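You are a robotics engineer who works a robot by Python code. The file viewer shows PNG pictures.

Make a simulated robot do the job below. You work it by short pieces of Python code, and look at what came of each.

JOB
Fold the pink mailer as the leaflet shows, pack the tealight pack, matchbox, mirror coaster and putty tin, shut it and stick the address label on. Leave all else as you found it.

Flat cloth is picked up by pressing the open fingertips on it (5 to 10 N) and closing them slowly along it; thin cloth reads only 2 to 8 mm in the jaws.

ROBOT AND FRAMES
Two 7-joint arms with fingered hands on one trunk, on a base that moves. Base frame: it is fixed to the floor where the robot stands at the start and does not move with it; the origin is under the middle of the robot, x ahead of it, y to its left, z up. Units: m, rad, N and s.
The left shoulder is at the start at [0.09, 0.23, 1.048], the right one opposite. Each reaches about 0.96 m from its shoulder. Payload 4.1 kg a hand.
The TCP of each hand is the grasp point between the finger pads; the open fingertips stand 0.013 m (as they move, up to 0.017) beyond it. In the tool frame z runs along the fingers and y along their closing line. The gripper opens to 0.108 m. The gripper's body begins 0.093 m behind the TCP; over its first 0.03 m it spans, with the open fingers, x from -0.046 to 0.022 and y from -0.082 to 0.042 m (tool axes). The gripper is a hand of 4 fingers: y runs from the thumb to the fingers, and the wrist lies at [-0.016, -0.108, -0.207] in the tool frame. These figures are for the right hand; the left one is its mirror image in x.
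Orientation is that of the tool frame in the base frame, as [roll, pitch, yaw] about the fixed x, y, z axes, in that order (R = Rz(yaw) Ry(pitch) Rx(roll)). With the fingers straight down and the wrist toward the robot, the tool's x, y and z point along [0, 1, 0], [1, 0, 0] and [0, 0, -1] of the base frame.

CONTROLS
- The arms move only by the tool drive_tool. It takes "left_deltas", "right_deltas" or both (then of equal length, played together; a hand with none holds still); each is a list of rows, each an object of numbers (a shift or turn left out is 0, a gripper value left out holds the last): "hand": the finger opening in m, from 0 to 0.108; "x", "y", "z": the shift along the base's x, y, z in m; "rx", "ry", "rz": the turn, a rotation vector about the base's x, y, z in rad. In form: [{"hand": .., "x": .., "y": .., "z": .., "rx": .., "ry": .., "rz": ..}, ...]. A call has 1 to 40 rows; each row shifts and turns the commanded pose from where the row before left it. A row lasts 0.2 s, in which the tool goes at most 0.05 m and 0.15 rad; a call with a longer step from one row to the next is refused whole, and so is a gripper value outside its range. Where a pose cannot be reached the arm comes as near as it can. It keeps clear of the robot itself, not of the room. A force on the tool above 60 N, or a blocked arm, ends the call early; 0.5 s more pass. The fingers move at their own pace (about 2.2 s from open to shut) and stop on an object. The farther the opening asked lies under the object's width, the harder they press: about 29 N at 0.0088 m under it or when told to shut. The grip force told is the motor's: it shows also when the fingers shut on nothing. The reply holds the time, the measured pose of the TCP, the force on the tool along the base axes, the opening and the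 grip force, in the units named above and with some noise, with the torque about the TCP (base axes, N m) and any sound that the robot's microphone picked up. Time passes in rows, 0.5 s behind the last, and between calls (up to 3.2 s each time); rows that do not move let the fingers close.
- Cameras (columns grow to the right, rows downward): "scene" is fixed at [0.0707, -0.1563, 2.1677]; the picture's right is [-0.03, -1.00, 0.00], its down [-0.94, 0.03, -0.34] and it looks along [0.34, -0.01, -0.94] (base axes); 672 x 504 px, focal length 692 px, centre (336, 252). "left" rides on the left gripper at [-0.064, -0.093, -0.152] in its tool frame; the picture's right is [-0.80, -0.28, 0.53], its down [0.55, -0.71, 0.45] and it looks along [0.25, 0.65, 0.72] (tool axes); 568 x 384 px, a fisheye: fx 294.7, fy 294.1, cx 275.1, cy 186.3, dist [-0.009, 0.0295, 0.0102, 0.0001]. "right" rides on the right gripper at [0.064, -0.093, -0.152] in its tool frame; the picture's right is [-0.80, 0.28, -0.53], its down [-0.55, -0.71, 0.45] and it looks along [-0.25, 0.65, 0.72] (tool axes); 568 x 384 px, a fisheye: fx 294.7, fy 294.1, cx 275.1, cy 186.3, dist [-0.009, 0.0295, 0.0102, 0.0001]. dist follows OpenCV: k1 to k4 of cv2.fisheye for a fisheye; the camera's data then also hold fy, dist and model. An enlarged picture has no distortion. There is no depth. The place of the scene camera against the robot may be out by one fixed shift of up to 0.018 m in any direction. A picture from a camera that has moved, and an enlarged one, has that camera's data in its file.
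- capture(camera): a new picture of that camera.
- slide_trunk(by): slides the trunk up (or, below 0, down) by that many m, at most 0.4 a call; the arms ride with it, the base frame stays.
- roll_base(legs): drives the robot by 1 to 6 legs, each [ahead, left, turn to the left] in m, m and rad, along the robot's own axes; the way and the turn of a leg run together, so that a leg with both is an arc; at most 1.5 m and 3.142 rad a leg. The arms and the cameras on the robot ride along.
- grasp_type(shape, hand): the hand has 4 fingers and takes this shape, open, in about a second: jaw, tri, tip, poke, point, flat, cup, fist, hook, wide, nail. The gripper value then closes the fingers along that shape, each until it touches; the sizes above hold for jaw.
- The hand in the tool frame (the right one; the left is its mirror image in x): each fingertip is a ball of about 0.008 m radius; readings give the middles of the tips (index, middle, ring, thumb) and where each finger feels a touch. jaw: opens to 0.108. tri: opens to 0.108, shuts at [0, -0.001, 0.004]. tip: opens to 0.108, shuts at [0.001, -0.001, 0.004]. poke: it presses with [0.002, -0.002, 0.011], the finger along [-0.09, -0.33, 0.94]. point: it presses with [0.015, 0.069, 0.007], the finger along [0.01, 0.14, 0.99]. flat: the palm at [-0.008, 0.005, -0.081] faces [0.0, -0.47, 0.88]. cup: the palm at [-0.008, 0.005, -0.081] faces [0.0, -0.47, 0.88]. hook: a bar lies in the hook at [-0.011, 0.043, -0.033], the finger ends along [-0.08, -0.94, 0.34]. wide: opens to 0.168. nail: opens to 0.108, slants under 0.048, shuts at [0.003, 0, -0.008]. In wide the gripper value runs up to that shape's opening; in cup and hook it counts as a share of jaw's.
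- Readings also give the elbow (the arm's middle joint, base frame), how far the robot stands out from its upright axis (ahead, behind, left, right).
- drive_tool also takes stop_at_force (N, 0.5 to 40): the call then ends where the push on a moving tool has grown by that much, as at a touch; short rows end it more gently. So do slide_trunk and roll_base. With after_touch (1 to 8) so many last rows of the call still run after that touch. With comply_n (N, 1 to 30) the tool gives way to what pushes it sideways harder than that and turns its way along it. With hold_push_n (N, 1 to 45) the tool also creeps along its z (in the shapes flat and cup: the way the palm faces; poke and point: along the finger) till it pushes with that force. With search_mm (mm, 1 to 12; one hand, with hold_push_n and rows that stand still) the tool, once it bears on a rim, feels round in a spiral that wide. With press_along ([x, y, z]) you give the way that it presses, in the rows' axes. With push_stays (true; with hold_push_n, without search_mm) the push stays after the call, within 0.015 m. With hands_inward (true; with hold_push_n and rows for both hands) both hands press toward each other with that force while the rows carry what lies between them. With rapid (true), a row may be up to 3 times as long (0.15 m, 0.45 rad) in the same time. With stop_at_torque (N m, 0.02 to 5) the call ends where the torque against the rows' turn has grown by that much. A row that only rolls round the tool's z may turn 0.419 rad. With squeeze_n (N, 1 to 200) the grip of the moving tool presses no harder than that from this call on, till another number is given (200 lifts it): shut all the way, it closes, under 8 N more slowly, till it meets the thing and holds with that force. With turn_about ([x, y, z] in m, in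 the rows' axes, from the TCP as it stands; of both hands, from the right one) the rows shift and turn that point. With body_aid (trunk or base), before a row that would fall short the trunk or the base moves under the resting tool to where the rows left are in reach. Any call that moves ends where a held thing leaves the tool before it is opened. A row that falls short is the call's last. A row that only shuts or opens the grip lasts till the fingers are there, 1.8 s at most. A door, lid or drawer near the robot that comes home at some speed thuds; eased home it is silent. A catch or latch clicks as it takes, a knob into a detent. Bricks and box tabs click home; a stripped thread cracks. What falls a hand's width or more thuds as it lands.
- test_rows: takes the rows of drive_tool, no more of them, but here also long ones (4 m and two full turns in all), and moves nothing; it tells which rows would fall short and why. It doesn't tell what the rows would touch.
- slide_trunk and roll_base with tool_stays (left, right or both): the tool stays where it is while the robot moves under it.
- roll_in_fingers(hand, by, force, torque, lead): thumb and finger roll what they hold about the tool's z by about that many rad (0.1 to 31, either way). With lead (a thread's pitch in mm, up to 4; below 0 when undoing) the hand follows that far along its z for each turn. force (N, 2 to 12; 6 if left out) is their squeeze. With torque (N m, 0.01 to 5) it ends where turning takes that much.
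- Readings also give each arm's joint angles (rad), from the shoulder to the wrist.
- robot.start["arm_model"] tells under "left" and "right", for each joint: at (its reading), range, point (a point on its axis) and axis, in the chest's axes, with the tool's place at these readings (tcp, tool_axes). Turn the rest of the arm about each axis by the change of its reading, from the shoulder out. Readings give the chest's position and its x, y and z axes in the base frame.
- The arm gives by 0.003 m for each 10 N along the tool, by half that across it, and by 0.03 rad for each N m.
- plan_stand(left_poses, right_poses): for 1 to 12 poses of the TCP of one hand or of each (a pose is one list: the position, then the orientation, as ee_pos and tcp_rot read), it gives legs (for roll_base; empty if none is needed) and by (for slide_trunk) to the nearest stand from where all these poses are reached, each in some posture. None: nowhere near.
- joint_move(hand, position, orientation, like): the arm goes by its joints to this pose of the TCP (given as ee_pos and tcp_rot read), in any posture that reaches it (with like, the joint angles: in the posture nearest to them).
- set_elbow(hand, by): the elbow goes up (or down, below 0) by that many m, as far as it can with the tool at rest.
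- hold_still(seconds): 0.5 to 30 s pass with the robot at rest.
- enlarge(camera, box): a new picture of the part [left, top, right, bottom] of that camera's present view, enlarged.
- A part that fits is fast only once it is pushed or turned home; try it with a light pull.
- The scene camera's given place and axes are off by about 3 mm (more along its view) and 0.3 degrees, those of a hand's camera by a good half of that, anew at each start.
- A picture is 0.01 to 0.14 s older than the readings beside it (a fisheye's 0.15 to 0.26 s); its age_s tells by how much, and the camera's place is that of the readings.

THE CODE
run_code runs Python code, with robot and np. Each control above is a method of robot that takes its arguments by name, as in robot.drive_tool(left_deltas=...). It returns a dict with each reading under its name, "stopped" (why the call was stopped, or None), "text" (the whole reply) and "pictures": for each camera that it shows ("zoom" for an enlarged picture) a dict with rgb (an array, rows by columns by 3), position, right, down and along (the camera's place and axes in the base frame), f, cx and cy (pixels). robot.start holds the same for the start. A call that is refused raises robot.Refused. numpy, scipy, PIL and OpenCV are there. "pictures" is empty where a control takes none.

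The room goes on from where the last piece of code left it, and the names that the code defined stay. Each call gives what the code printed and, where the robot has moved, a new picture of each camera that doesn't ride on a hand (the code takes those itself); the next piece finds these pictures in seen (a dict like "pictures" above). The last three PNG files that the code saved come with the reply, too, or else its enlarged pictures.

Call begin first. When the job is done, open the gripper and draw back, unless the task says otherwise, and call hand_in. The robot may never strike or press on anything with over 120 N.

Request:
begin()

```text
The code runs in /workdir/runs/start0.
time_s: 0.0
left_ee_pos: [0.598, -0.0618, 1.1134]
left_tcp_rot: [-3.139, 0.0, 1.57]
left_contact_force: [0.0, -0.2, 0.4]
left_wrist_torque: [-0.05, -0.04, -0.01]
left_grip_width: 0.1076
left_finger_force: 0.0
left_shape: jaw
left_fingertips: [[-0.0087, 0.061, 0.0031], [0.0103, 0.062, 0.0038], [0.0282, 0.0618, 0.0001], [0.0071, -0.0615, 0.0019]]
left_joint angles: [1.997, 0.621, -1.114, 1.363, -1.749, 1.686, -1.99]
left_elbow: [0.4205, 0.2727, 1.2325]
right_ee_pos: [0.4083, -0.5681, 1.042]
right_tcp_rot: [-3.139, -0.002, 1.572]
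right_contact_force: [0.7, 0.6, 0.5]
right_wrist_torque: [-0.01, -0.01, -0.01]
right_grip_width: 0.1077
right_finger_force: 0.0
right_shape: jaw
right_fingertips: [[0.0091, 0.0615, 0.0049], [-0.0105, 0.0613, 0.0046], [-0.0278, 0.0618, 0.0008], [-0.007, -0.0605, 0.0022]]
right_joint angles: [-0.269, 1.494, 1.028, 2.093, 1.641, -1.677, 0.408]
right_elbow: [0.0468, -0.6263, 1.015]
trunk travel left (down, up): [-0.525, 0.415]
robot x, y, heading: [0.0018, -0.0001, 0.001]
stands out: [0.679, 0.289, 0.342, 0.692]
chest position: [0.0034, -0.0025, 1.0184]
chest axes: [[1.0, 0.0, -0.0031], [0.0, 1.0, 0.0023], [0.0031, -0.0023, 1.0]]
at 0 s; pictures: scene
```

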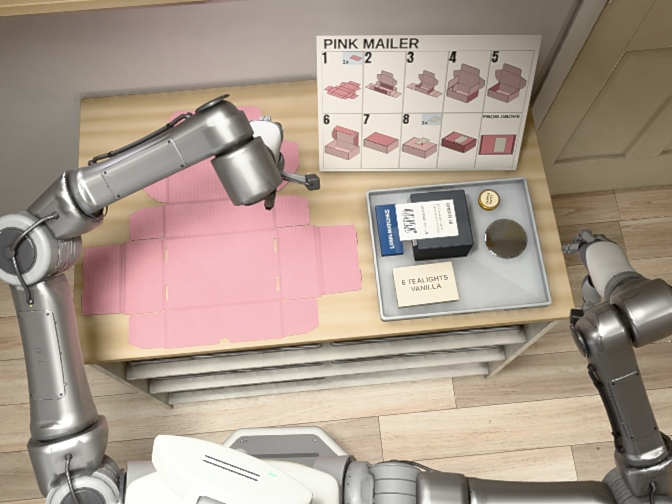

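```python
from PIL import Image
import cv2, json
def save(p,name):
    Image.fromarray(np.asarray(p['rgb']).astype(np.uint8)).save(name)
print(robot.start.keys())
for i,b in enumerate([[315,30,435,120],[425,30,545,120],[315,100,435,180]]):
    r=robot.enlarge(camera='scene',box=b)
    p=r['pictures']['zoom']; print(p['rgb'].shape, r['text'])
    save(p,f'z{i}.png')
print(robot.start['arm_model'])
print({k:v for k,v in robot.start['pictures']['scene'].items() if k!='rgb'})
```

```text
dict_keys(['stopped', 'text', 'time_s', 'left_ee_pos', 'left_tcp_rot', 'left_contact_force', 'left_wrist_torque', 'left_grip_width', 'left_finger_force', 'left_shape', 'left_fingertips', 'left_joint angles', 'left_elbow', 'right_ee_pos', 'right_tcp_rot', 'right_contact_force', 'right_wrist_torque', 'right_grip_width', 'right_finger_force', 'right_shape', 'right_fingertips', 'right_joint angles', 'right_elbow', 'trunk travel left (down, up)', 'robot x, y, heading', 'stands out', 'chest position', 'chest axes', 'pictures', 'arm_model'])
(504, 672, 3) 5.60 times; it has an f, cx and cy of its own
(504, 672, 3) 5.60 times; it has an f, cx and cy of its own
(504, 672, 3) 5.60 times; it has an f, cx and cy of its own
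{'left': {'at': [1.99596, 0.62204, -1.11335, 1.36345, -1.74882, 1.68564, -1.9888], 'range': [[-1.15192, 2.96706], [-0.40143, 2.56563], [-2.56563, 2.56563], [0.03491, 2.51327], [-2.86234, 2.86234], [-2.00713, 2.00713], [-3.00197, 3.00197]], 'point': [[0.0669, 0.168, 0.0001], [0.0866, 0.2325, 0.0294], [0.1857, 0.2541, 0.0833], [0.4193, 0.274, 0.217], [0.472, 0.1902, 0.2656], [0.4811, -0.0399, 0.3057], [0.5144, -0.04, 0.2619]], 'axis': [[0.0009, -0.956, -0.2934], [-0.4152, -0.2672, 0.8696], [-0.8627, -0.1878, -0.4696], [0.5001, -0.1778, -0.8476], [-0.2516, 0.9067, -0.3386], [0.727, 0.408, 0.5522], [-0.6058, 0.0026, 0.7956]], 'slides': [False, False, False, False, False, False, False], 'tcp': [0.5903, -0.0568, 0.0993], 'tool_axes': [[-0.0001, 1.0, -0.0034], [1.0, 0.0002, 0.005], [0.005, -0.0034, -1.0]]}, 'right': {'at': [-0.26896, 1.49365, 1.0287, 2.093, 1.64026, -1.67744, 0.40841], 'range': [[-1.15192, 2.96706], [-0.40143, 2.56563], [-2.56563, 2.56563], [0.03491, 2.51327], [-2.86234, 2.86234], [-2.00713, 2.00713], [-3.00197, 3.00197]], 'point': [[0.0669, -0.1634, 0.0009], [0.0611, -0.2367, 0.0018], [0.0499, -0.3508, -0.0054], [0.046, -0.6206, -0.0001], [0.1243, -0.6076, 0.0764], [0.2934, -0.5782, 0.2351], [0.3267, -0.5783, 0.1913]], 'axis': [[-0.0009, -0.9547, 0.2977], [-0.9648, 0.0791, 0.2507], [-0.0977, -0.9933, -0.0625], [-0.7005, 0.024, 0.7132], [0.6614, 0.3971, 0.6362], [0.3159, -0.9169, 0.2439], [0.6059, -0.0029, -0.7955]], 'slides': [False, False, False, False, False, False, False], 'tcp': [0.4027, -0.5627, 0.0286], 'tool_axes': [[0.0, 1.0, -0.0036], [1.0, 0.0, 0.0051], [0.0051, -0.0036, -1.0]]}}
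{'position': array([ 0.0707, -0.1563,  2.1677]), 'right': array([-0.0266, -0.9996,  0.    ]), 'down': array([-0.9402,  0.025 , -0.3397]), 'along': array([ 0.3395, -0.009 , -0.9406]), 'f': 692.4, 'cx': 336.0, 'cy': 252.0, 'age_s': 0.043}
at 0 s; pictures: z0.png, z1.png, z2.png
```

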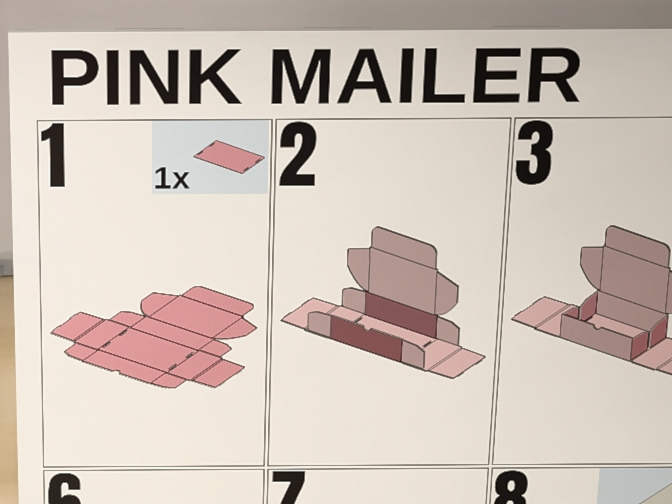

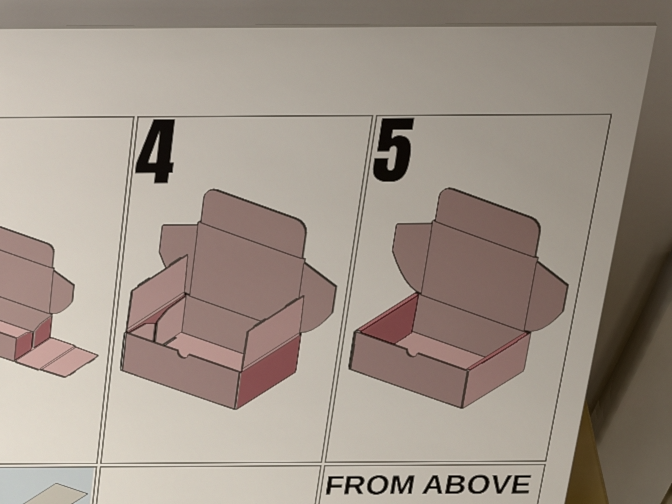

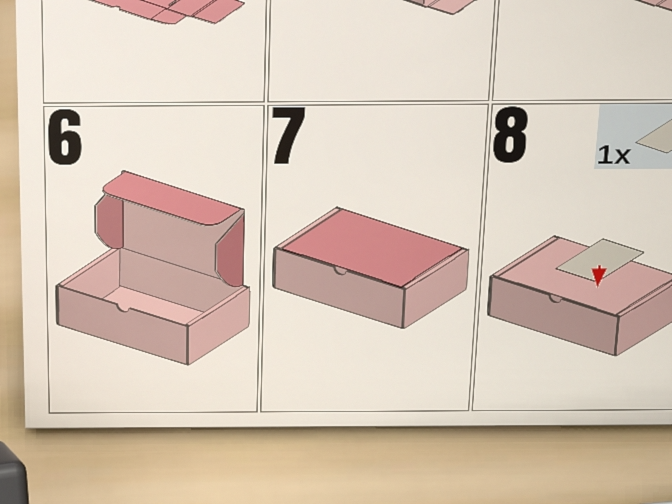

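```python
for i,b in enumerate([[425,100,535,180],[360,170,470,255],[365,170,560,320]]):
    r=robot.enlarge(camera='scene',box=b)
    p=r['pictures']['zoom']; print(p['rgb'].shape, r['text'])
    save(p,f'z{i}.png')
```

```text
(504, 672, 3) 6.11 times; it has an f, cx and cy of its own
(504, 672, 3) 5.93 times; it has an f, cx and cy of its own
(504, 672, 3) 3.36 times; it has an f, cx and cy of its own
at 0 s; pictures: z0.png, z1.png, z2.png
```

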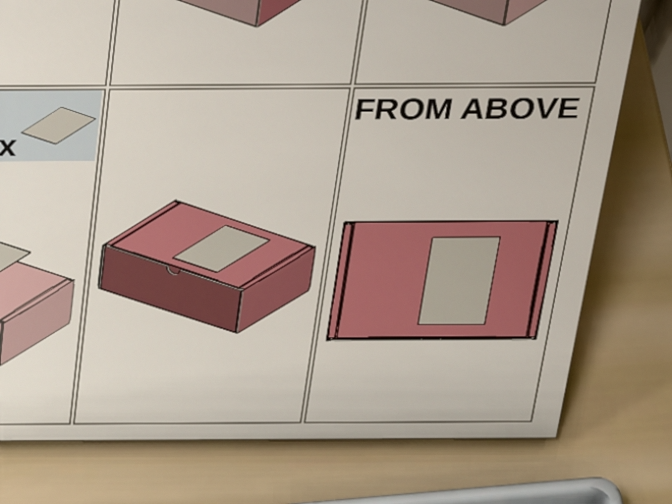

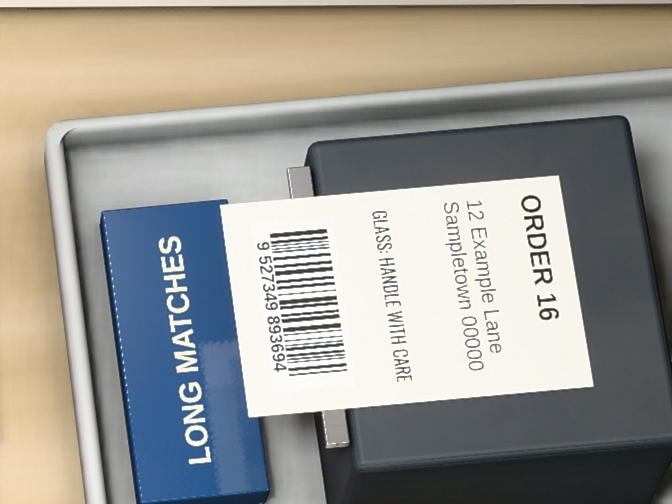

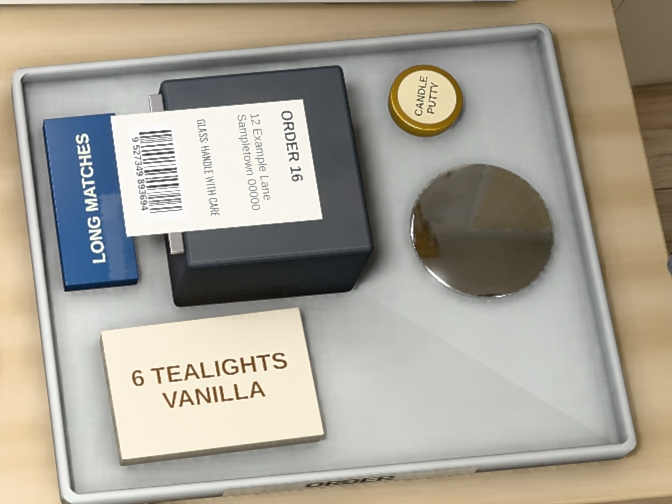

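```python
from scipy.spatial.transform import Rotation as Rot
np.set_printoptions(precision=4,suppress=True,linewidth=160)
def ray(p,u,v):
    if 'dist' in p and p.get('model',None) is not None and 'fish' in str(p.get('model')):
        K=np.array([[p['f'],0,p['cx']],[0,p.get('fy',p['f']),p['cy']],[0,0,1.]])
        x,y=cv2.fisheye.undistortPoints(np.array([[[u,v]]],float),K,np.array(p['dist'],float)).ravel()
    else:
        x=(u-p['cx'])/p['f']; y=(v-p['cy'])/p.get('fy',p['f'])
    d=x*np.array(p['right'])+y*np.array(p['down'])+np.array(p['along'])
    return np.array(p['position'],float),d/np.linalg.norm(d)
def onz(p,u,v,z):
    o,d=ray(p,u,v); return o+d*(z-o[2])/d[2]
def proj(p,P):
    P=np.atleast_2d(np.array(P,float))-np.array(p['position'])
    c=np.stack([P@np.array(p['right']),P@np.array(p['down']),P@np.array(p['along'])],1)
    if 'dist' in p and 'fish' in str(p.get('model')):
        r=np.hypot(c[:,0],c[:,1]); th=np.arctan2(r,c[:,2]); k=p['dist']
        td=th*(1+k[0]*th**2+k[1]*th**4+k[2]*th**6+k[3]*th**8); s=td/np.maximum(r,1e-9)
        return np.stack([p['f']*c[:,0]*s+p['cx'],p.get('fy',p['f'])*c[:,1]*s+p['cy']],1)
    return np.stack([p['f']*c[:,0]/c[:,2]+p['cx'],p.get('fy',p['f'])*c[:,1]/c[:,2]+p['cy']],1)
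def tri(obs):
    A=np.zeros((3,3));b=np.zeros(3)
    for p,u,v in obs:
        o,d=ray(p,u,v);M=np.eye(3)-np.outer(d,d);A+=M;b+=M@o
    X=np.linalg.solve(A,b)
    return X,[float(np.linalg.norm(np.cross(X-ray(*o)[0],ray(*o)[1]))) for o in obs]
def cap(c):
    return robot.capture(camera=c)['pictures'][c]
def zoom(c,box):
    return robot.enlarge(camera=c,box=[int(b) for b in box])['pictures']['zoom']
def saveup(p,name,s=1.5):
    im=Image.fromarray(np.asarray(p['rgb']).astype(np.uint8)); im.resize((int(im.width*s),int(im.height*s)),Image.LANCZOS).save(name)
L0=cap('left');R0=cap('right');S0=cap('scene')
print({k:v for k,v in L0.items() if k!='rgb'})
save(L0,'l.png');save(R0,'r.png')
```

```text
{'position': array([ 0.5047, -0.1266,  1.2657]), 'right': array([-0.2825, -0.7981, -0.5322]), 'down': array([-0.7068,  0.5483, -0.447 ]), 'along': array([ 0.6486,  0.2498, -0.719 ]), 'f': 294.7, 'cx': 275.1, 'cy': 186.3, 'fy': 294.1, 'dist': array([-0.009 ,  0.0295,  0.0102,  0.0001]), 'model': 'fisheye', 'age_s': 0.199}
at 0 s; pictures: l.png, r.png
```

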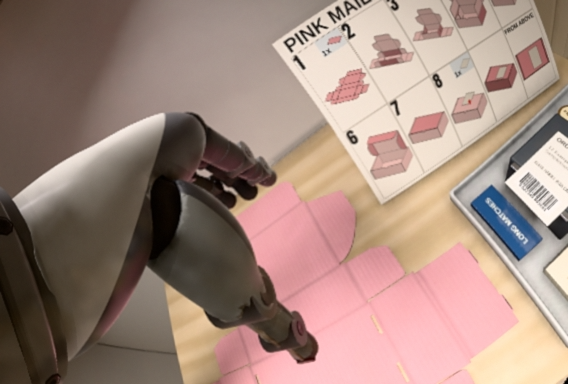

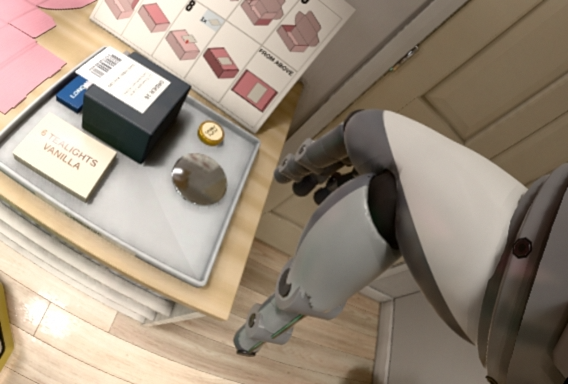

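```python
print(tri([(S0,356,225),(L0,461,242)]))
print(tri([(S0,488,199),(R0,210,130)]))
print(tri([(S0,320,171),(L0,382,204)]))
print(tri([(S0,582,311),(R0,228,319)]))
ST={'last':robot.start}
def upd(r):
    ST['last']=r; return r
def pos(h): return np.array(ST['last'][h+'_ee_pos'],float)
def rot(h): return Rot.from_euler('xyz',ST['last'][h+'_tcp_rot']).as_matrix()
def frc(h): return np.array(ST['last'][h+'_contact_force'],float)
def show(r=None,hs=('left','right')):
    r=r or ST['last']
    print('t',r['time_s'],'stopped:',r['stopped'])
    for h in hs:
        print(' ',h,'p',r[h+'_ee_pos'],'rpy',r[h+'_tcp_rot'],'F',r[h+'_contact_force'],'w',r[h+'_grip_width'],'gf',r[h+'_finger_force'])
    for l in r['text'].split('\n'):
        if any(k in l.lower() for k in ['sound','touch','short','click','heard','thud']): print('  >',l)
def mkrows(p0,R0_,p1,R1,step=0.04,rstep=0.12,n=None):
    dp=np.array(p1)-np.array(p0); rv=Rot.from_matrix(R1@R0_.T).as_rotvec()
    if n is None: n=max(1,int(np.ceil(max(np.linalg.norm(dp)/step,np.linalg.norm(rv)/rstep))))
    return [dict(x=dp[0]/n,y=dp[1]/n,z=dp[2]/n,rx=rv[0]/n,ry=rv[1]/n,rz=rv[2]/n) for _ in range(n)]
def fl(rows): return [{k:float(v) for k,v in r.items()} for r in rows]
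r=robot.test_rows(left_deltas=fl(mkrows(pos('left'),rot('left'),[0.42,0.55,1.13],rot('left'))))
print(r['text'])
```

```text
(array([ 0.6101, -0.2091,  0.8273]), [0.004423495007384741, 0.004423495007384467])
(array([ 0.6561, -0.4866,  0.8419]), [0.004050507559792506, 0.004050507559792471])
(array([ 0.8256, -0.1382,  0.6544]), [0.00128621005102438, 0.0012862100510244118])
(array([ 0.0883, -0.1733,  2.1089]), [0.005438779651223046, 0.005438779651223124])
left hand would fall short: row 15, 16 (row 15: joint 7 at its end (1 is at the shoulder); short by 0.008 m and 0.0 rad; another posture of the arm reaches the last pose; with body_aid the robot looks for a place from which the rows are in reach)
left fingertips at the last pose, as now bent (base frame): [[0.479, 0.542, 1.126], [0.48, 0.561, 1.126], [0.48, 0.579, 1.13], [0.357, 0.558, 1.128]]
at 0 s; pictures: scene
```

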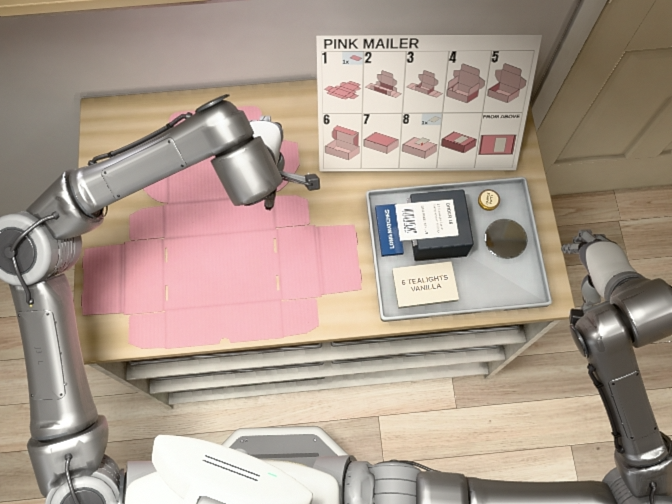

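```python
def drive(l=None,r=None,**kw):
    a={}
    if l is not None and r is not None:
        n=max(len(l),len(r)); l=list(l)+[{'x':0}]*(n-len(l)); r=list(r)+[{'x':0}]*(n-len(r))
    if l is not None: a['left_deltas']=fl(l)
    if r is not None: a['right_deltas']=fl(r)
    return upd(robot.drive_tool(**a,**kw))
def go(h,p=None,R=None,step=0.04,rstep=0.12,hand=None,n=None,**kw):
    p=pos(h) if p is None else np.array(p,float); R=rot(h) if R is None else R
    rows=mkrows(pos(h),rot(h),p,R,step,rstep,n)
    if hand is not None: rows[0]['hand']=hand
    res=None
    for i in range(0,len(rows),40):
        res=drive(**{h[0]:rows[i:i+40]},**kw)
        if res['stopped']: break
    return res
r=go('left',[0.50,0.15,1.13]); show(r); L1=cap('left')
r=go('left',[0.42,0.47,1.13]); show(r); L2=cap('left')
print(r['text'])
save(L1,'l1.png');save(L2,'l2.png')
```

```text
t 2.4 stopped: None
  left p [0.4976, 0.1528, 1.1298] rpy [-3.139, 0.0, 1.57] F [-0.1, 0.0, 0.1] w 0.1076 gf 0.1
  right p [0.4084, -0.5681, 1.0417] rpy [-3.139, -0.002, 1.572] F [-0.2, 0.0, -0.3] w 0.1077 gf 0.1
t 5.4 stopped: None
  left p [0.4223, 0.469, 1.1315] rpy [-3.139, 0.0, 1.57] F [-0.4, 0.1, 0.3] w 0.1076 gf 0.0
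  right p [0.4108, -0.5669, 1.041] rpy [-3.139, -0.002, 1.572] F [-0.1, 0.1, 0.7] w 0.1077 gf 0.1
time_s: 5.4
left_ee_pos: [0.4223, 0.469, 1.1315]
left_tcp_rot: [-3.139, 0.0, 1.57]
left_contact_force: [-0.4, 0.1, 0.3]
left_wrist_torque: [-0.01, -0.03, 0.01]
left_grip_width: 0.1076
left_finger_force: 0.0
left_shape: jaw
left_fingertips: [[-0.0087, 0.061, 0.0031], [0.0103, 0.062, 0.0038], [0.0282, 0.0618, 0.0001], [0.0071, -0.0615, 0.0019]]
left_joint angles: [1.529, 2.058, -0.942, 1.78, -1.229, 1.464, -2.925]
left_elbow: [0.0457, 0.5903, 1.1716]
right_ee_pos: [0.4108, -0.5669, 1.041]
right_tcp_rot: [-3.139, -0.002, 1.572]
right_contact_force: [-0.1, 0.1, 0.7]
right_wrist_torque: [-0.01, 0.01, -0.01]
right_grip_width: 0.1077
right_finger_force: 0.1
right_shape: jaw
right_fingertips: [[0.0091, 0.0615, 0.0049], [-0.0105, 0.0613, 0.0046], [-0.0278, 0.0618, 0.0008], [-0.007, -0.0605, 0.0022]]
right_joint angles: [-0.269, 1.496, 1.021, 2.087, 1.639, -1.672, 0.405]
right_elbow: [0.0484, -0.6229, 1.0147]
left joints allow a turn about the tool's z of: [0.0, -0.873]
trunk travel left (down, up): [-0.525, 0.415]
robot x, y, heading: [0.0018, -0.0001, 0.001]
stands out: [0.504, 0.289, 0.664, 0.69]
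chest position: [0.0018, -0.0004, 1.0183]
chest axes: [[1.0, 0.0001, -0.0017], [-0.0001, 1.0, 0.0003], [0.0017, -0.0003, 1.0]]
at 5 s; pictures: scene, l1.png, l2.png
```

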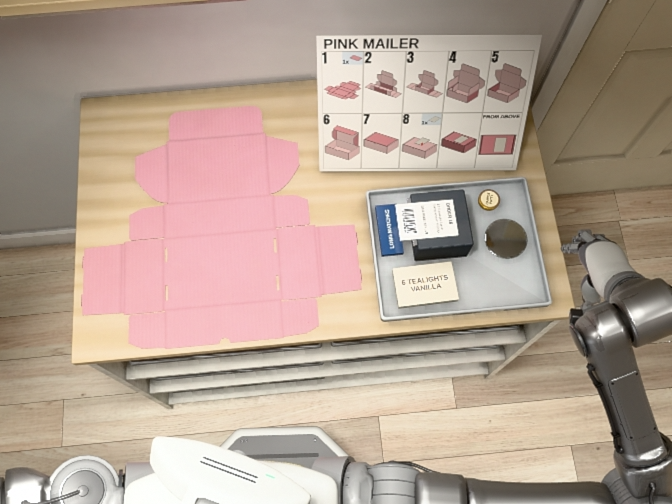

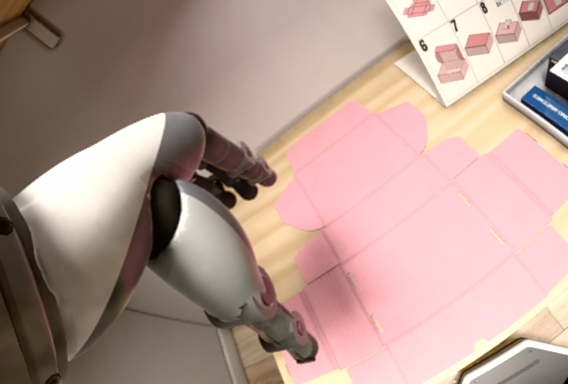

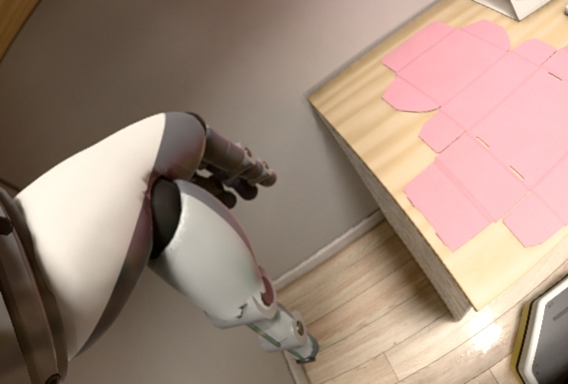

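```python
S1=cap('scene')
Z=[zoom('scene',b) for b in [[70,220,230,350],[215,220,375,350],[125,95,315,235]]]
for i,z in enumerate(Z): saveup(z,f'z{i}.png',1.5)
```

```text
at 5 s; pictures: z0.png, z1.png, z2.png
```

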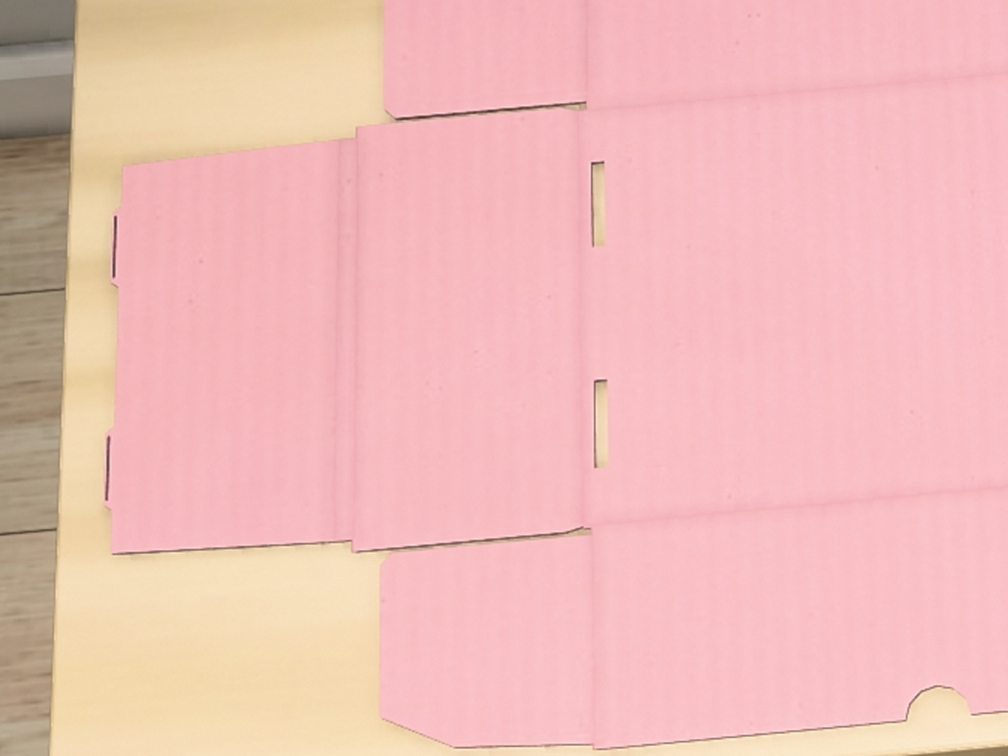

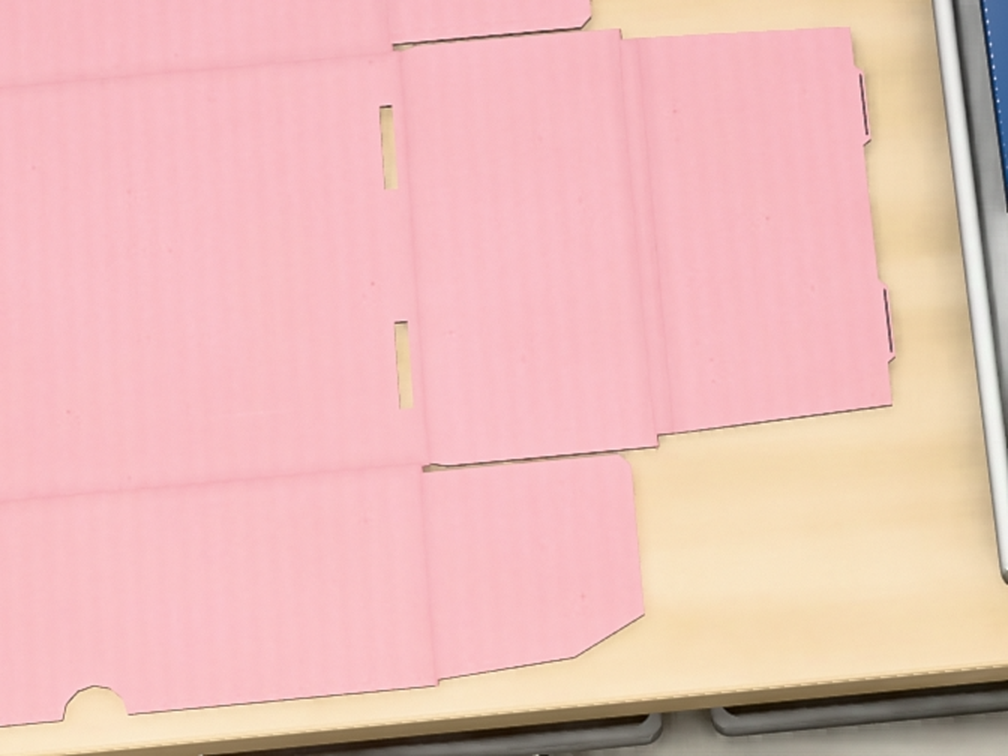

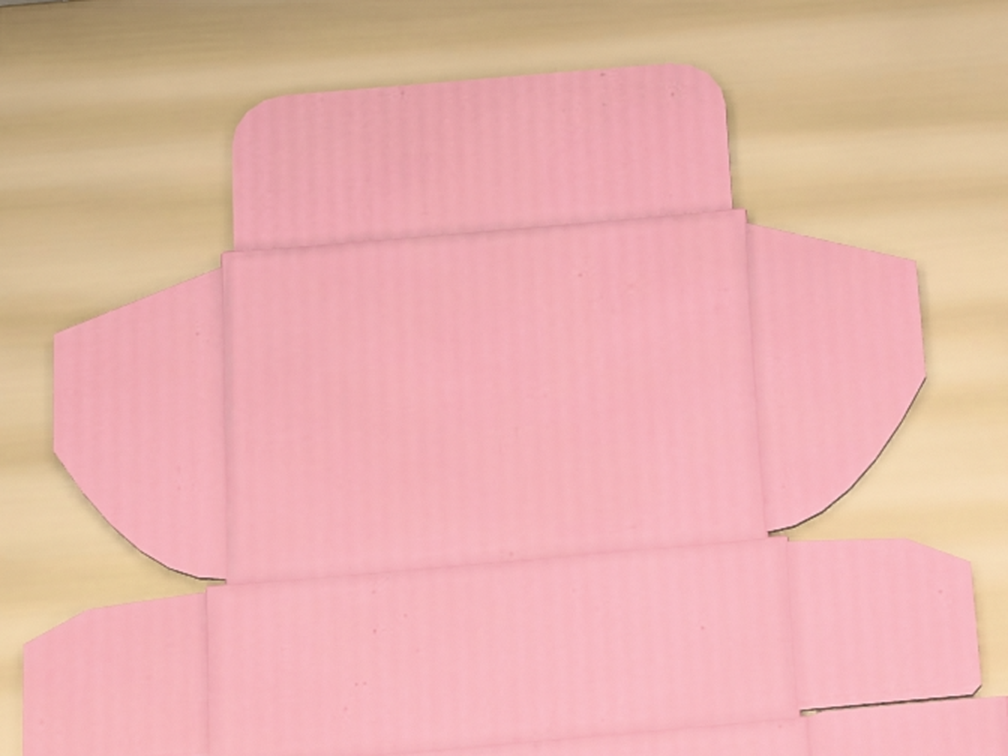

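```python
def zz(i,u,v): return (Z[i],u/1.5,v/1.5)
print('LB hand',tri([(L1,351,281),(L2,483,141)]), tri([(L1,351,281),(L2,483,141),zz(0,598,204)]))
print('LF hand',tri([(L1,377,323),(L2,517,172)]), tri([(L1,377,323),(L2,517,172),zz(0,601,424)]))
print('RB hand',tri([(L1,464,199),(L2,555,76),(L0,377,323)]), tri([(L1,464,199),(L2,555,76),(L0,377,323),zz(1,389,147)]))
for z in (0.82,0.83):
  print('z',z)
  pts={'LBslot':zz(0,598,204),'LFslot':zz(0,601,424),'RBslot':zz(1,389,147),'RFslot':zz(1,403,365),
  'base LB':zz(0,582,110),'base LF':zz(0,585,527),'base RB':zz(1,400,51),'base RF':zz(1,428,464),
  'front L':zz(0,594,749),'front R':zz(1,438,686),'Lwall B':zz(0,357,127),'Lwall F':zz(0,353,552),'Lin B':zz(0,124,166),'Lin F':zz(0,112,554),
  'Lstrip F':zz(0,338,542),
  'Rwall B':zz(1,620,30),'Rwall F':zz(1,658,447),'Rin B':zz(1,850,28),'Rin F':zz(1,891,405),'earFL':zz(0,380,718),'earFR':zz(1,644,614),
  'back L':zz(2,207,588),'back R':zz(2,786,537),'lid L':zz(2,222,253),'lid R':zz(2,746,209),'tuck mid':zz(2,480,80),'wingL1':zz(2,55,333),'wingL2':zz(2,54,452),'wingR1':zz(2,916,261),'wingR2':zz(2,925,378),
  'tableFL':(S1,72,362),'tableFR':(S1,582,311),'tableBL':(S1,80,97),'tableBR':(S1,530,62)}
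  for k,v in pts.items(): print(k,onz(*v,z))
```

```text
LB hand (array([0.5503, 0.1863, 0.8378]), [0.0008445911746790441, 0.0008445911746789486]) (array([0.5539, 0.1833, 0.8312]), [0.004844409031472966, 0.0005025502460908237, 0.004662054537432007])
LF hand (array([0.4713, 0.1784, 0.832 ]), [0.0013466137884912517, 0.00134661378849104]) (array([0.4732, 0.1765, 0.8288]), [0.0035315566850955774, 0.0006613023339926787, 0.0034999178892580335])
RB hand (array([ 0.5685, -0.0397,  0.826 ]), [0.0024044614615885062, 0.0021956325364102785, 0.0013048308930691077]) (array([ 0.57  , -0.0412,  0.8249]), [0.003928516330914095, 0.001327110236729567, 0.0017050186068334418, 0.00423532622464742])
z 0.82
LBslot [0.5597 0.1817 0.82  ]
LFslot [0.4782 0.1761 0.82  ]
RBslot [ 0.5754 -0.0434  0.82  ]
RFslot [ 0.4937 -0.0486  0.82  ]
base LB [0.5957 0.1895 0.82  ]
base LF [0.4412 0.1795 0.82  ]
base RB [ 0.6122 -0.0472  0.82  ]
base RF [ 0.4575 -0.0573  0.82  ]
front L [0.3634 0.172  0.82  ]
front R [ 0.379  -0.0607  0.82  ]
Lwall B [0.5913 0.2696 0.82  ]
Lwall F [0.4345 0.2589 0.82  ]
Lin B [0.5786 0.3515 0.82  ]
Lin F [0.436  0.3418 0.82  ]
Lstrip F [0.4382 0.2644 0.82  ]
Rwall B [ 0.6182 -0.1266  0.82  ]
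Rwall F [ 0.4615 -0.1373  0.82  ]
Rin B [ 0.6168 -0.2096  0.82  ]
Rin F [ 0.4746 -0.2188  0.82  ]
earFL [0.376  0.2453 0.82  ]
earFR [ 0.4022 -0.1313  0.82  ]
back L [0.6738 0.1928 0.82  ]
back R [ 0.69   -0.0386  0.82  ]
lid L [0.8251 0.1953 0.82  ]
lid R [ 0.84   -0.0214  0.82  ]
tuck mid [0.9046 0.0912 0.82  ]
wingL1 [0.7898 0.2617 0.82  ]
wingL2 [0.7357 0.2583 0.82  ]
wingR1 [ 0.8137 -0.0918  0.82  ]
wingR2 [ 0.7597 -0.0951  0.82  ]
tableFL [0.3421 0.3533 0.82  ]
tableFR [ 0.4181 -0.6595  0.82  ]
tableBL [0.9433 0.3971 0.82  ]
tableBR [ 1.0091 -0.627   0.82  ]
z 0.83
LBslot [0.5561 0.1792 0.83  ]
LFslot [0.4752 0.1736 0.83  ]
RBslot [ 0.5716 -0.0442  0.83  ]
RFslot [ 0.4906 -0.0494  0.83  ]
base LB [0.5918 0.1869 0.83  ]
base LF [0.4385 0.177  0.83  ]
base RB [ 0.6081 -0.0481  0.83  ]
base RF [ 0.4546 -0.0581  0.83  ]
front L [0.3613 0.1696 0.83  ]
front R [ 0.3767 -0.0614  0.83  ]
Lwall B [0.5875 0.2664 0.83  ]
Lwall F [0.4318 0.2558 0.83  ]
Lin B [0.5749 0.3477 0.83  ]
Lin F [0.4332 0.3382 0.83  ]
Lstrip F [0.4354 0.2612 0.83  ]
Rwall B [ 0.6141 -0.1268  0.83  ]
Rwall F [ 0.4586 -0.1374  0.83  ]
Rin B [ 0.6127 -0.2092  0.83  ]
Rin F [ 0.4716 -0.2184  0.83  ]
earFL [0.3738 0.2423 0.83  ]
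earFR [ 0.3997 -0.1315  0.83  ]
back L [0.6693 0.1902 0.83  ]
back R [ 0.6854 -0.0395  0.83  ]
lid L [0.8195 0.1927 0.83  ]
lid R [ 0.8342 -0.0224  0.83  ]
tuck mid [0.8984 0.0894 0.83  ]
wingL1 [0.7844 0.2586 0.83  ]
wingL2 [0.7307 0.2552 0.83  ]
wingR1 [ 0.8082 -0.0923  0.83  ]
wingR2 [ 0.7546 -0.0956  0.83  ]
tableFL [0.3401 0.3496 0.83  ]
tableFR [ 0.4155 -0.6558  0.83  ]
tableBL [0.9369 0.393  0.83  ]
tableBR [ 1.0022 -0.6235  0.83  ]
at 5 s; pictures: none, as the robot has not moved
```

```python
import time
AM=robot.start['arm_model']
def chest(r=None):
    r=r or ST['last']
    return np.array(r['chest position'],float),np.array(r['chest axes'],float).T
def fk(h,q,ch=None):
    m=AM[h]; c,A=ch or chest()
    R=np.eye(3);t=np.zeros(3);pts=[];axs=[]
    for i in range(7):
        p=np.array(m['point'][i]);a=np.array(m['axis'][i]);a=a/np.linalg.norm(a)
        pts.append(R@p+t);axs.append(R@a)
        Ri=Rot.from_rotvec(a*(q[i]-m['at'][i])).as_matrix()
        t=R@(p-Ri@p)+t;R=R@Ri
    T=R@np.array(m['tcp'])+t; RT=R@np.array(m['tool_axes']).T
    return c+A@T,A@RT,np.array([c+A@p for p in pts]),np.array([A@a for a in axs])
def jq(h): return np.array(ST['last'][h+'_joint angles'],float)
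for h in ('left','right'):
    T,RT,pts,_=fk(h,jq(h)); print(T,pos(h),Rot.from_matrix(RT@rot(h).T).as_rotvec()); print(pts); print((pts-T)@RT)
def ik(h,p,R,q0=None,ch=None,it=60,center=0.02):
    q=np.array(jq(h) if q0 is None else q0,float); rg=np.array(AM[h]['range']); lo=rg[:,0]+0.03;hi=rg[:,1]-0.03
    for k in range(it):
        T,RT,pts,axs=fk(h,q,ch)
        e=np.r_[p-T,0.3*Rot.from_matrix(R@RT.T).as_rotvec()]
        J=np.vstack([np.cross(axs,T-pts).T,0.3*axs.T])
        if np.linalg.norm(e)<2e-4 and k>12: break
        Ji=J.T@np.linalg.inv(J@J.T+1e-3*np.eye(6))
        g=-((q-(lo+hi)/2)/((hi-lo)/2))**3
        dq=Ji@e+(np.eye(7)-np.linalg.pinv(J)@J)@g*(center*5 if k<12 else 0)
        dq*=min(1,0.4/max(np.abs(dq).max(),1e-9))
        q=np.clip(q+dq,lo,hi)
    return q,np.linalg.norm(e[:3]),np.linalg.norm(e[3:])/0.3
```

```text
[0.4187 0.4717 1.1328] [0.4223 0.469  1.1315] [-0.0003 -0.0051  0.0013]
[[0.0687 0.1676 1.0183]
 [0.0904 0.235  1.0382]
 [0.0689 0.3426 1.0721]
 [0.0447 0.5932 1.1695]
 [0.133  0.5994 1.2353]
 [0.3101 0.4879 1.3395]
 [0.3432 0.4879 1.2956]]
[[-0.3039 -0.3505  0.1137]
 [-0.2365 -0.3287  0.0939]
 [-0.1289 -0.35    0.0599]
 [ 0.1216 -0.3739 -0.0377]
 [ 0.1278 -0.2854 -0.1033]
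 [ 0.0163 -0.1082 -0.207 ]
 [ 0.0163 -0.0751 -0.163 ]]
[ 0.4064 -0.5642  1.0448] [ 0.4108 -0.5669  1.041 ] [-0.0038 -0.0037 -0.0011]
[[ 0.0687 -0.1638  1.019 ]
 [ 0.0629 -0.2371  1.0199]
 [ 0.0518 -0.3512  1.013 ]
 [ 0.0483 -0.621   1.0186]
 [ 0.1273 -0.6085  1.0944]
 [ 0.2979 -0.5801  1.2517]
 [ 0.3311 -0.5801  1.2077]]
[[ 0.4005 -0.3377  0.0246]
 [ 0.3272 -0.3435  0.0239]
 [ 0.2131 -0.3547  0.031 ]
 [-0.0567 -0.3582  0.0258]
 [-0.0443 -0.2791 -0.0499]
 [-0.0162 -0.1082 -0.207 ]
 [-0.0162 -0.0752 -0.163 ]]
at 5 s; pictures: none, as the robot has not moved
```

```python
def Rzy(z,y):
    z=np.array(z,float);z/=np.linalg.norm(z);y=np.array(y,float);y-=z*(y@z);y/=np.linalg.norm(y)
    return np.stack([np.cross(y,z),y,z],1)
def test(h,p,R):
    r=robot.test_rows(**{h+'_deltas':fl(mkrows(pos(h),rot(h),p,R))}); print(r['text'].split('\n')[0]); return r
Rs=Rzy([0.5,0.866,0],[0.866,-0.5,0])
test('right',[0.5,-0.3,1.2],Rs)
print(ik('right',np.array([0.5,-0.3,1.2]),Rs))
```

```text
every row is in reach
(array([ 0.0067,  1.4507,  0.5332,  2.4833,  0.9275, -0.6974,  2.47  ]), np.float64(0.010662287026225127), np.float64(0.019130133257321272))
at 5 s; pictures: scene
```

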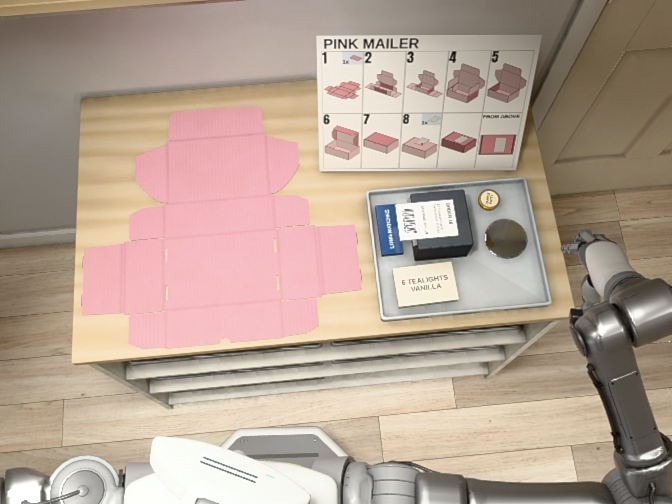

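```python
r=go('right',[0.54,-0.27,1.2],Rs); show(r)
def grip(h,w,**kw):
    return drive(**{h[0]:[{'hand':w}]},**kw)
def shape(h,s): return upd(robot.grasp_type(shape=s,hand=h))
def handzoom(h,half=80,off=(0,-0.02,-0.07)):
    c=proj(S1,pos(h)+rot(h)@np.array(off))[0]
    return zoom('scene',[c[0]-half,c[1]-half*.75,c[0]+half,c[1]+half*.75])
def drawtool(z,h):
    im=np.ascontiguousarray(z['rgb']).astype(np.uint8).copy()
    for y in np.arange(-0.1,0.101,0.02):
        for zt in np.arange(-0.16,0.021,0.02):
            q=proj(z,pos(h)+rot(h)@np.array([0,y,zt]))[0]
            cv2.circle(im,(int(q[0]),int(q[1])),3 if (abs(y)<1e-6 or abs(zt)<1e-6) else 1,(255,0,0),-1)
    return im
ims=[];HZ={}
for s,w in [('jaw',None),('jaw',0.0),('nail',0.04),('nail',0.0),('poke',None),('point',None)]:
    if ST['last']['right_shape']!=s: shape('right',s)
    if w is not None: grip('right',w)
    print(s,w,ST['last']['right_grip_width'],ST['last']['right_fingertips'])
    z=handzoom('right');HZ[(s,w)]=z; ims.append(drawtool(z,'right'))
Image.fromarray(np.hstack(ims[0:2])).save('a.png');Image.fromarray(np.hstack(ims[2:4])).save('b.png');Image.fromarray(np.hstack(ims[4:6])).save('c.png')
```

```text
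t 8.7 stopped: None
  left p [0.4237, 0.4701, 1.1307] rpy [-3.137, 0.0, 1.57] F [-0.1, 0.4, 0.0] w 0.1076 gf 0.0
  right p [0.5398, -0.2693, 1.2008] rpy [2.888, -1.563, 1.3] F [-0.4, 0.4, -0.4] w 0.1077 gf 0.1
jaw None 0.1077 [[0.0091, 0.0615, 0.0049], [-0.0105, 0.0613, 0.0046], [-0.0278, 0.0618, 0.0008], [-0.007, -0.0605, 0.0022]]
jaw 0.0 0.0002 [[0.0112, 0.0061, 0.0054], [-0.0114, -0.0056, -0.0013], [-0.0265, 0.0054, -0.0001], [0.0033, 0.001, 0.0003]]
nail 0.04 0.0411 [[0.0007, 0.0275, -0.007], [-0.0101, -0.0043, -0.0501], [-0.0275, -0.0079, -0.0595], [-0.0002, -0.0278, -0.0084]]
nail 0.0 0.0 [[0.0037, 0.0045, -0.0085], [-0.0096, -0.0038, -0.0527], [-0.0261, -0.008, -0.0626], [0.0026, -0.0044, -0.0093]]
poke None 0.0 [[0.003, 0.003, 0.0033], [-0.0103, -0.0029, -0.0451], [-0.0268, -0.0083, -0.0539], [0.0073, 0.0006, -0.0422]]
point None 0.0 [[0.0147, 0.07, -0.0007], [-0.0099, -0.0077, -0.0592], [-0.0256, -0.0127, -0.0616], [0.0112, 0.0347, -0.0283]]
at 22 s; pictures: scene, a.png, b.png, c.png
```

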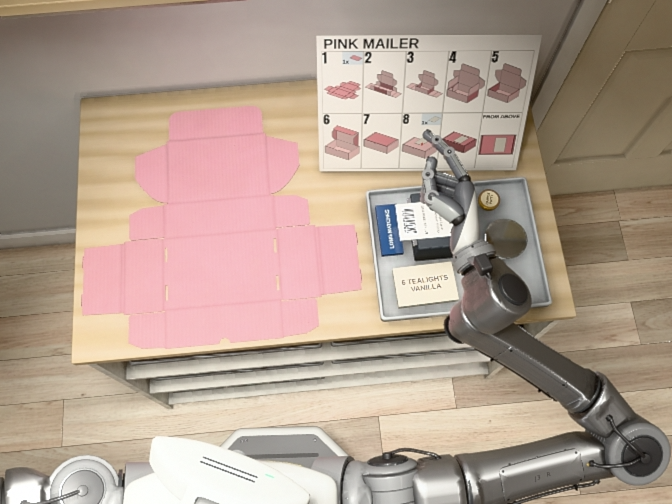

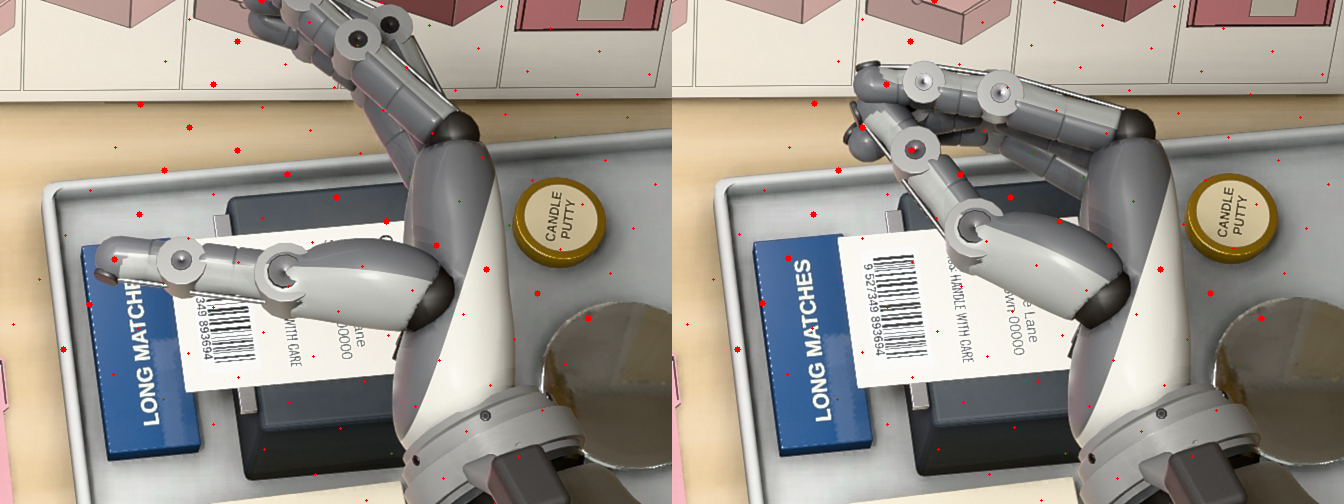

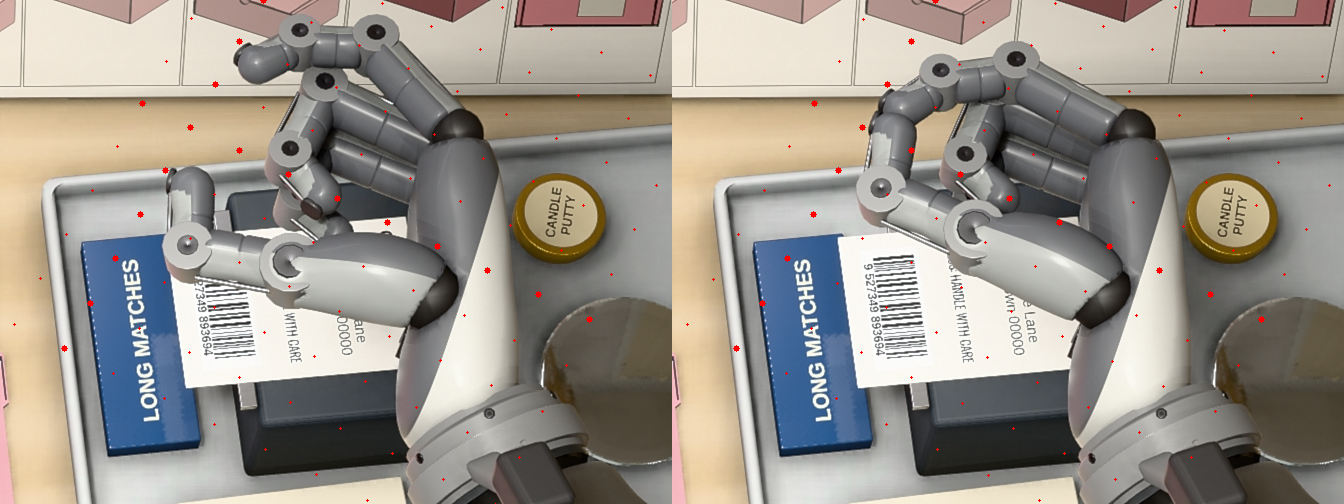

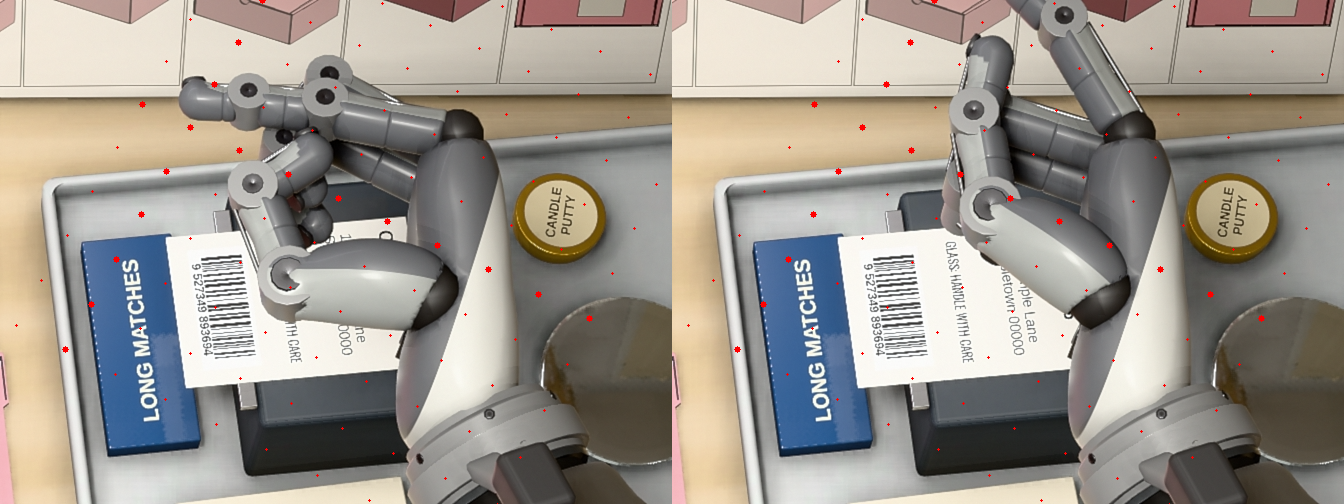

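```python
def Rdown(yaw_deg=0,tilt_deg=0,roll_deg=0):
    # fingers down; tool y along heading yaw; tilt>0 leans the fingers forward (along heading); roll>0 leans the fingers to the left
    R=Rzy([0,0,-1],[1,0,0])
    return Rot.from_euler('z',yaw_deg,degrees=True).as_matrix()@Rot.from_euler('x',roll_deg,degrees=True).as_matrix()@Rot.from_euler('y',-tilt_deg,degrees=True).as_matrix()@R
shape('right','poke')
r=upd(robot.slide_trunk(by=0.15,tool_stays='both')); show(r)
test('right',[0.43,-0.19,1.0],Rdown(30,15))
```

```text
t 26.7 stopped: None
  left p [0.4221, 0.4696, 1.1313] rpy [-3.137, 0.002, 1.57] F [-0.2, -0.3, -0.2] w 0.1076 gf 0.2
  right p [0.5382, -0.2694, 1.2001] rpy [-2.91, -1.565, 0.815] F [0.6, -0.8, -0.1] w 0.0 gf 0.0
right hand would fall short: row 10, 12, 13, 14, 15 (row 10: joint 4 at its end (1 is at the shoulder); short by 0.007 m and 0.052 rad; the last pose is in reach with the trunk moved by -0.05 m; with body_aid the robot looks for a place from which the rows are in reach)
at 27 s; pictures: scene
```

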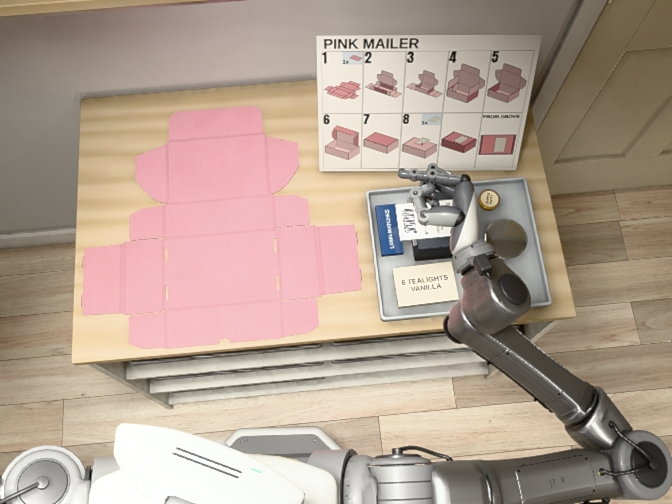

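```python
r=upd(robot.roll_base(legs=[[-0.14,0.05,0.0]],tool_stays='both')); show(r); print(r['robot x, y, heading'],r['chest position'])
test('right',[0.43,-0.19,1.0],Rdown(30,15))
```

```text
t 30.4 stopped: None
  left p [0.4223, 0.4701, 1.1314] rpy [-3.137, 0.0, 1.57] F [-0.6, -0.4, -0.4] w 0.1076 gf 0.1
  right p [0.5387, -0.2687, 1.2002] rpy [-2.586, -1.566, 0.492] F [-0.8, 0.3, 1.5] w 0.0 gf 0.0
[-0.1363, 0.0472, -0.002] [-0.1362, 0.0492, 1.1689]
every row is in reach
at 30 s; pictures: scene
```

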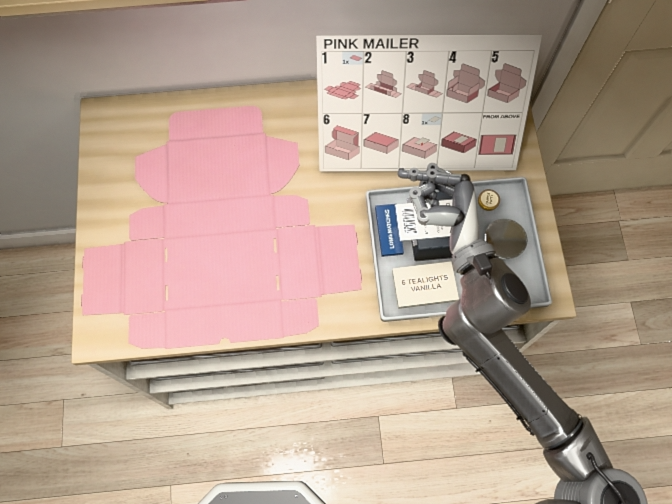

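```python
r=go('right',[0.43,-0.185,1.0],Rdown(30,15)); show(r,['right']); RA=cap('right')
r=go('right',[0.43,-0.185,0.87]); show(r,['right']); RB=cap('right')
def touch(h,d,dist,f=3,step=0.002,**kw):
    d=np.array(d,float);d/=np.linalg.norm(d);n=int(min(40,np.ceil(dist/step)));s=d*dist/n
    return drive(**{h[0]:[dict(x=s[0],y=s[1],z=s[2])]*n},stop_at_force=f,**kw)
r=touch('right',[0,0,-1],0.05,f=3); show(r,['right'])
def tips(h): return pos(h)+np.array(ST['last'][h+'_fingertips'])@rot(h).T
print(tips('right'))
def still(t=0.5): return upd(robot.hold_still(seconds=t))
r=still(); show(r,['right']);print(tips('right')[0])
RC=cap('right')
save(RA,'a.png');save(RC,'b.png')
c=proj(S1,tips('right')[0])[0]; zc=zoom('scene',[c[0]-56,c[1]-42,c[0]+56,c[1]+42]); save(zc,'c.png'); print(proj(zc,tips('right')[0]))
```

```text
t 33.8 stopped: None
  right p [0.4291, -0.1845, 1.0021] rpy [2.879, -0.001, 2.095] F [0.5, 0.7, -0.2] w 0.0 gf 0.1
t 35.1 stopped: None
  right p [0.4294, -0.1863, 0.8697] rpy [2.881, -0.004, 2.094] F [0.9, -0.6, -0.2] w 0.0 gf 0.1
t 40.0 stopped: stopped in row 22 (right hand): the force on the tool changed by as much as was asked; the commanded pose now lies on the row's line, as far along as the tool got
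  right p [0.43, -0.1852, 0.8302] rpy [2.881, -0.004, 2.094] F [0.2, -0.3, -0.2] w 0.0 gf 0.1
[[ 0.4317 -0.1812  0.8277]
 [ 0.4201 -0.2024  0.879 ]
 [ 0.4233 -0.22    0.8868]
 [ 0.4141 -0.187   0.8732]]
t 40.5 stopped: None
  right p [0.4301, -0.1852, 0.8301] rpy [2.881, -0.004, 2.094] F [0.5, -0.2, -0.5] w 0.0 gf 0.0
[ 0.4281 -0.1835  0.8261]
[[341.0237 255.5197]]
at 40 s; pictures: scene, a.png, b.png, c.png
```

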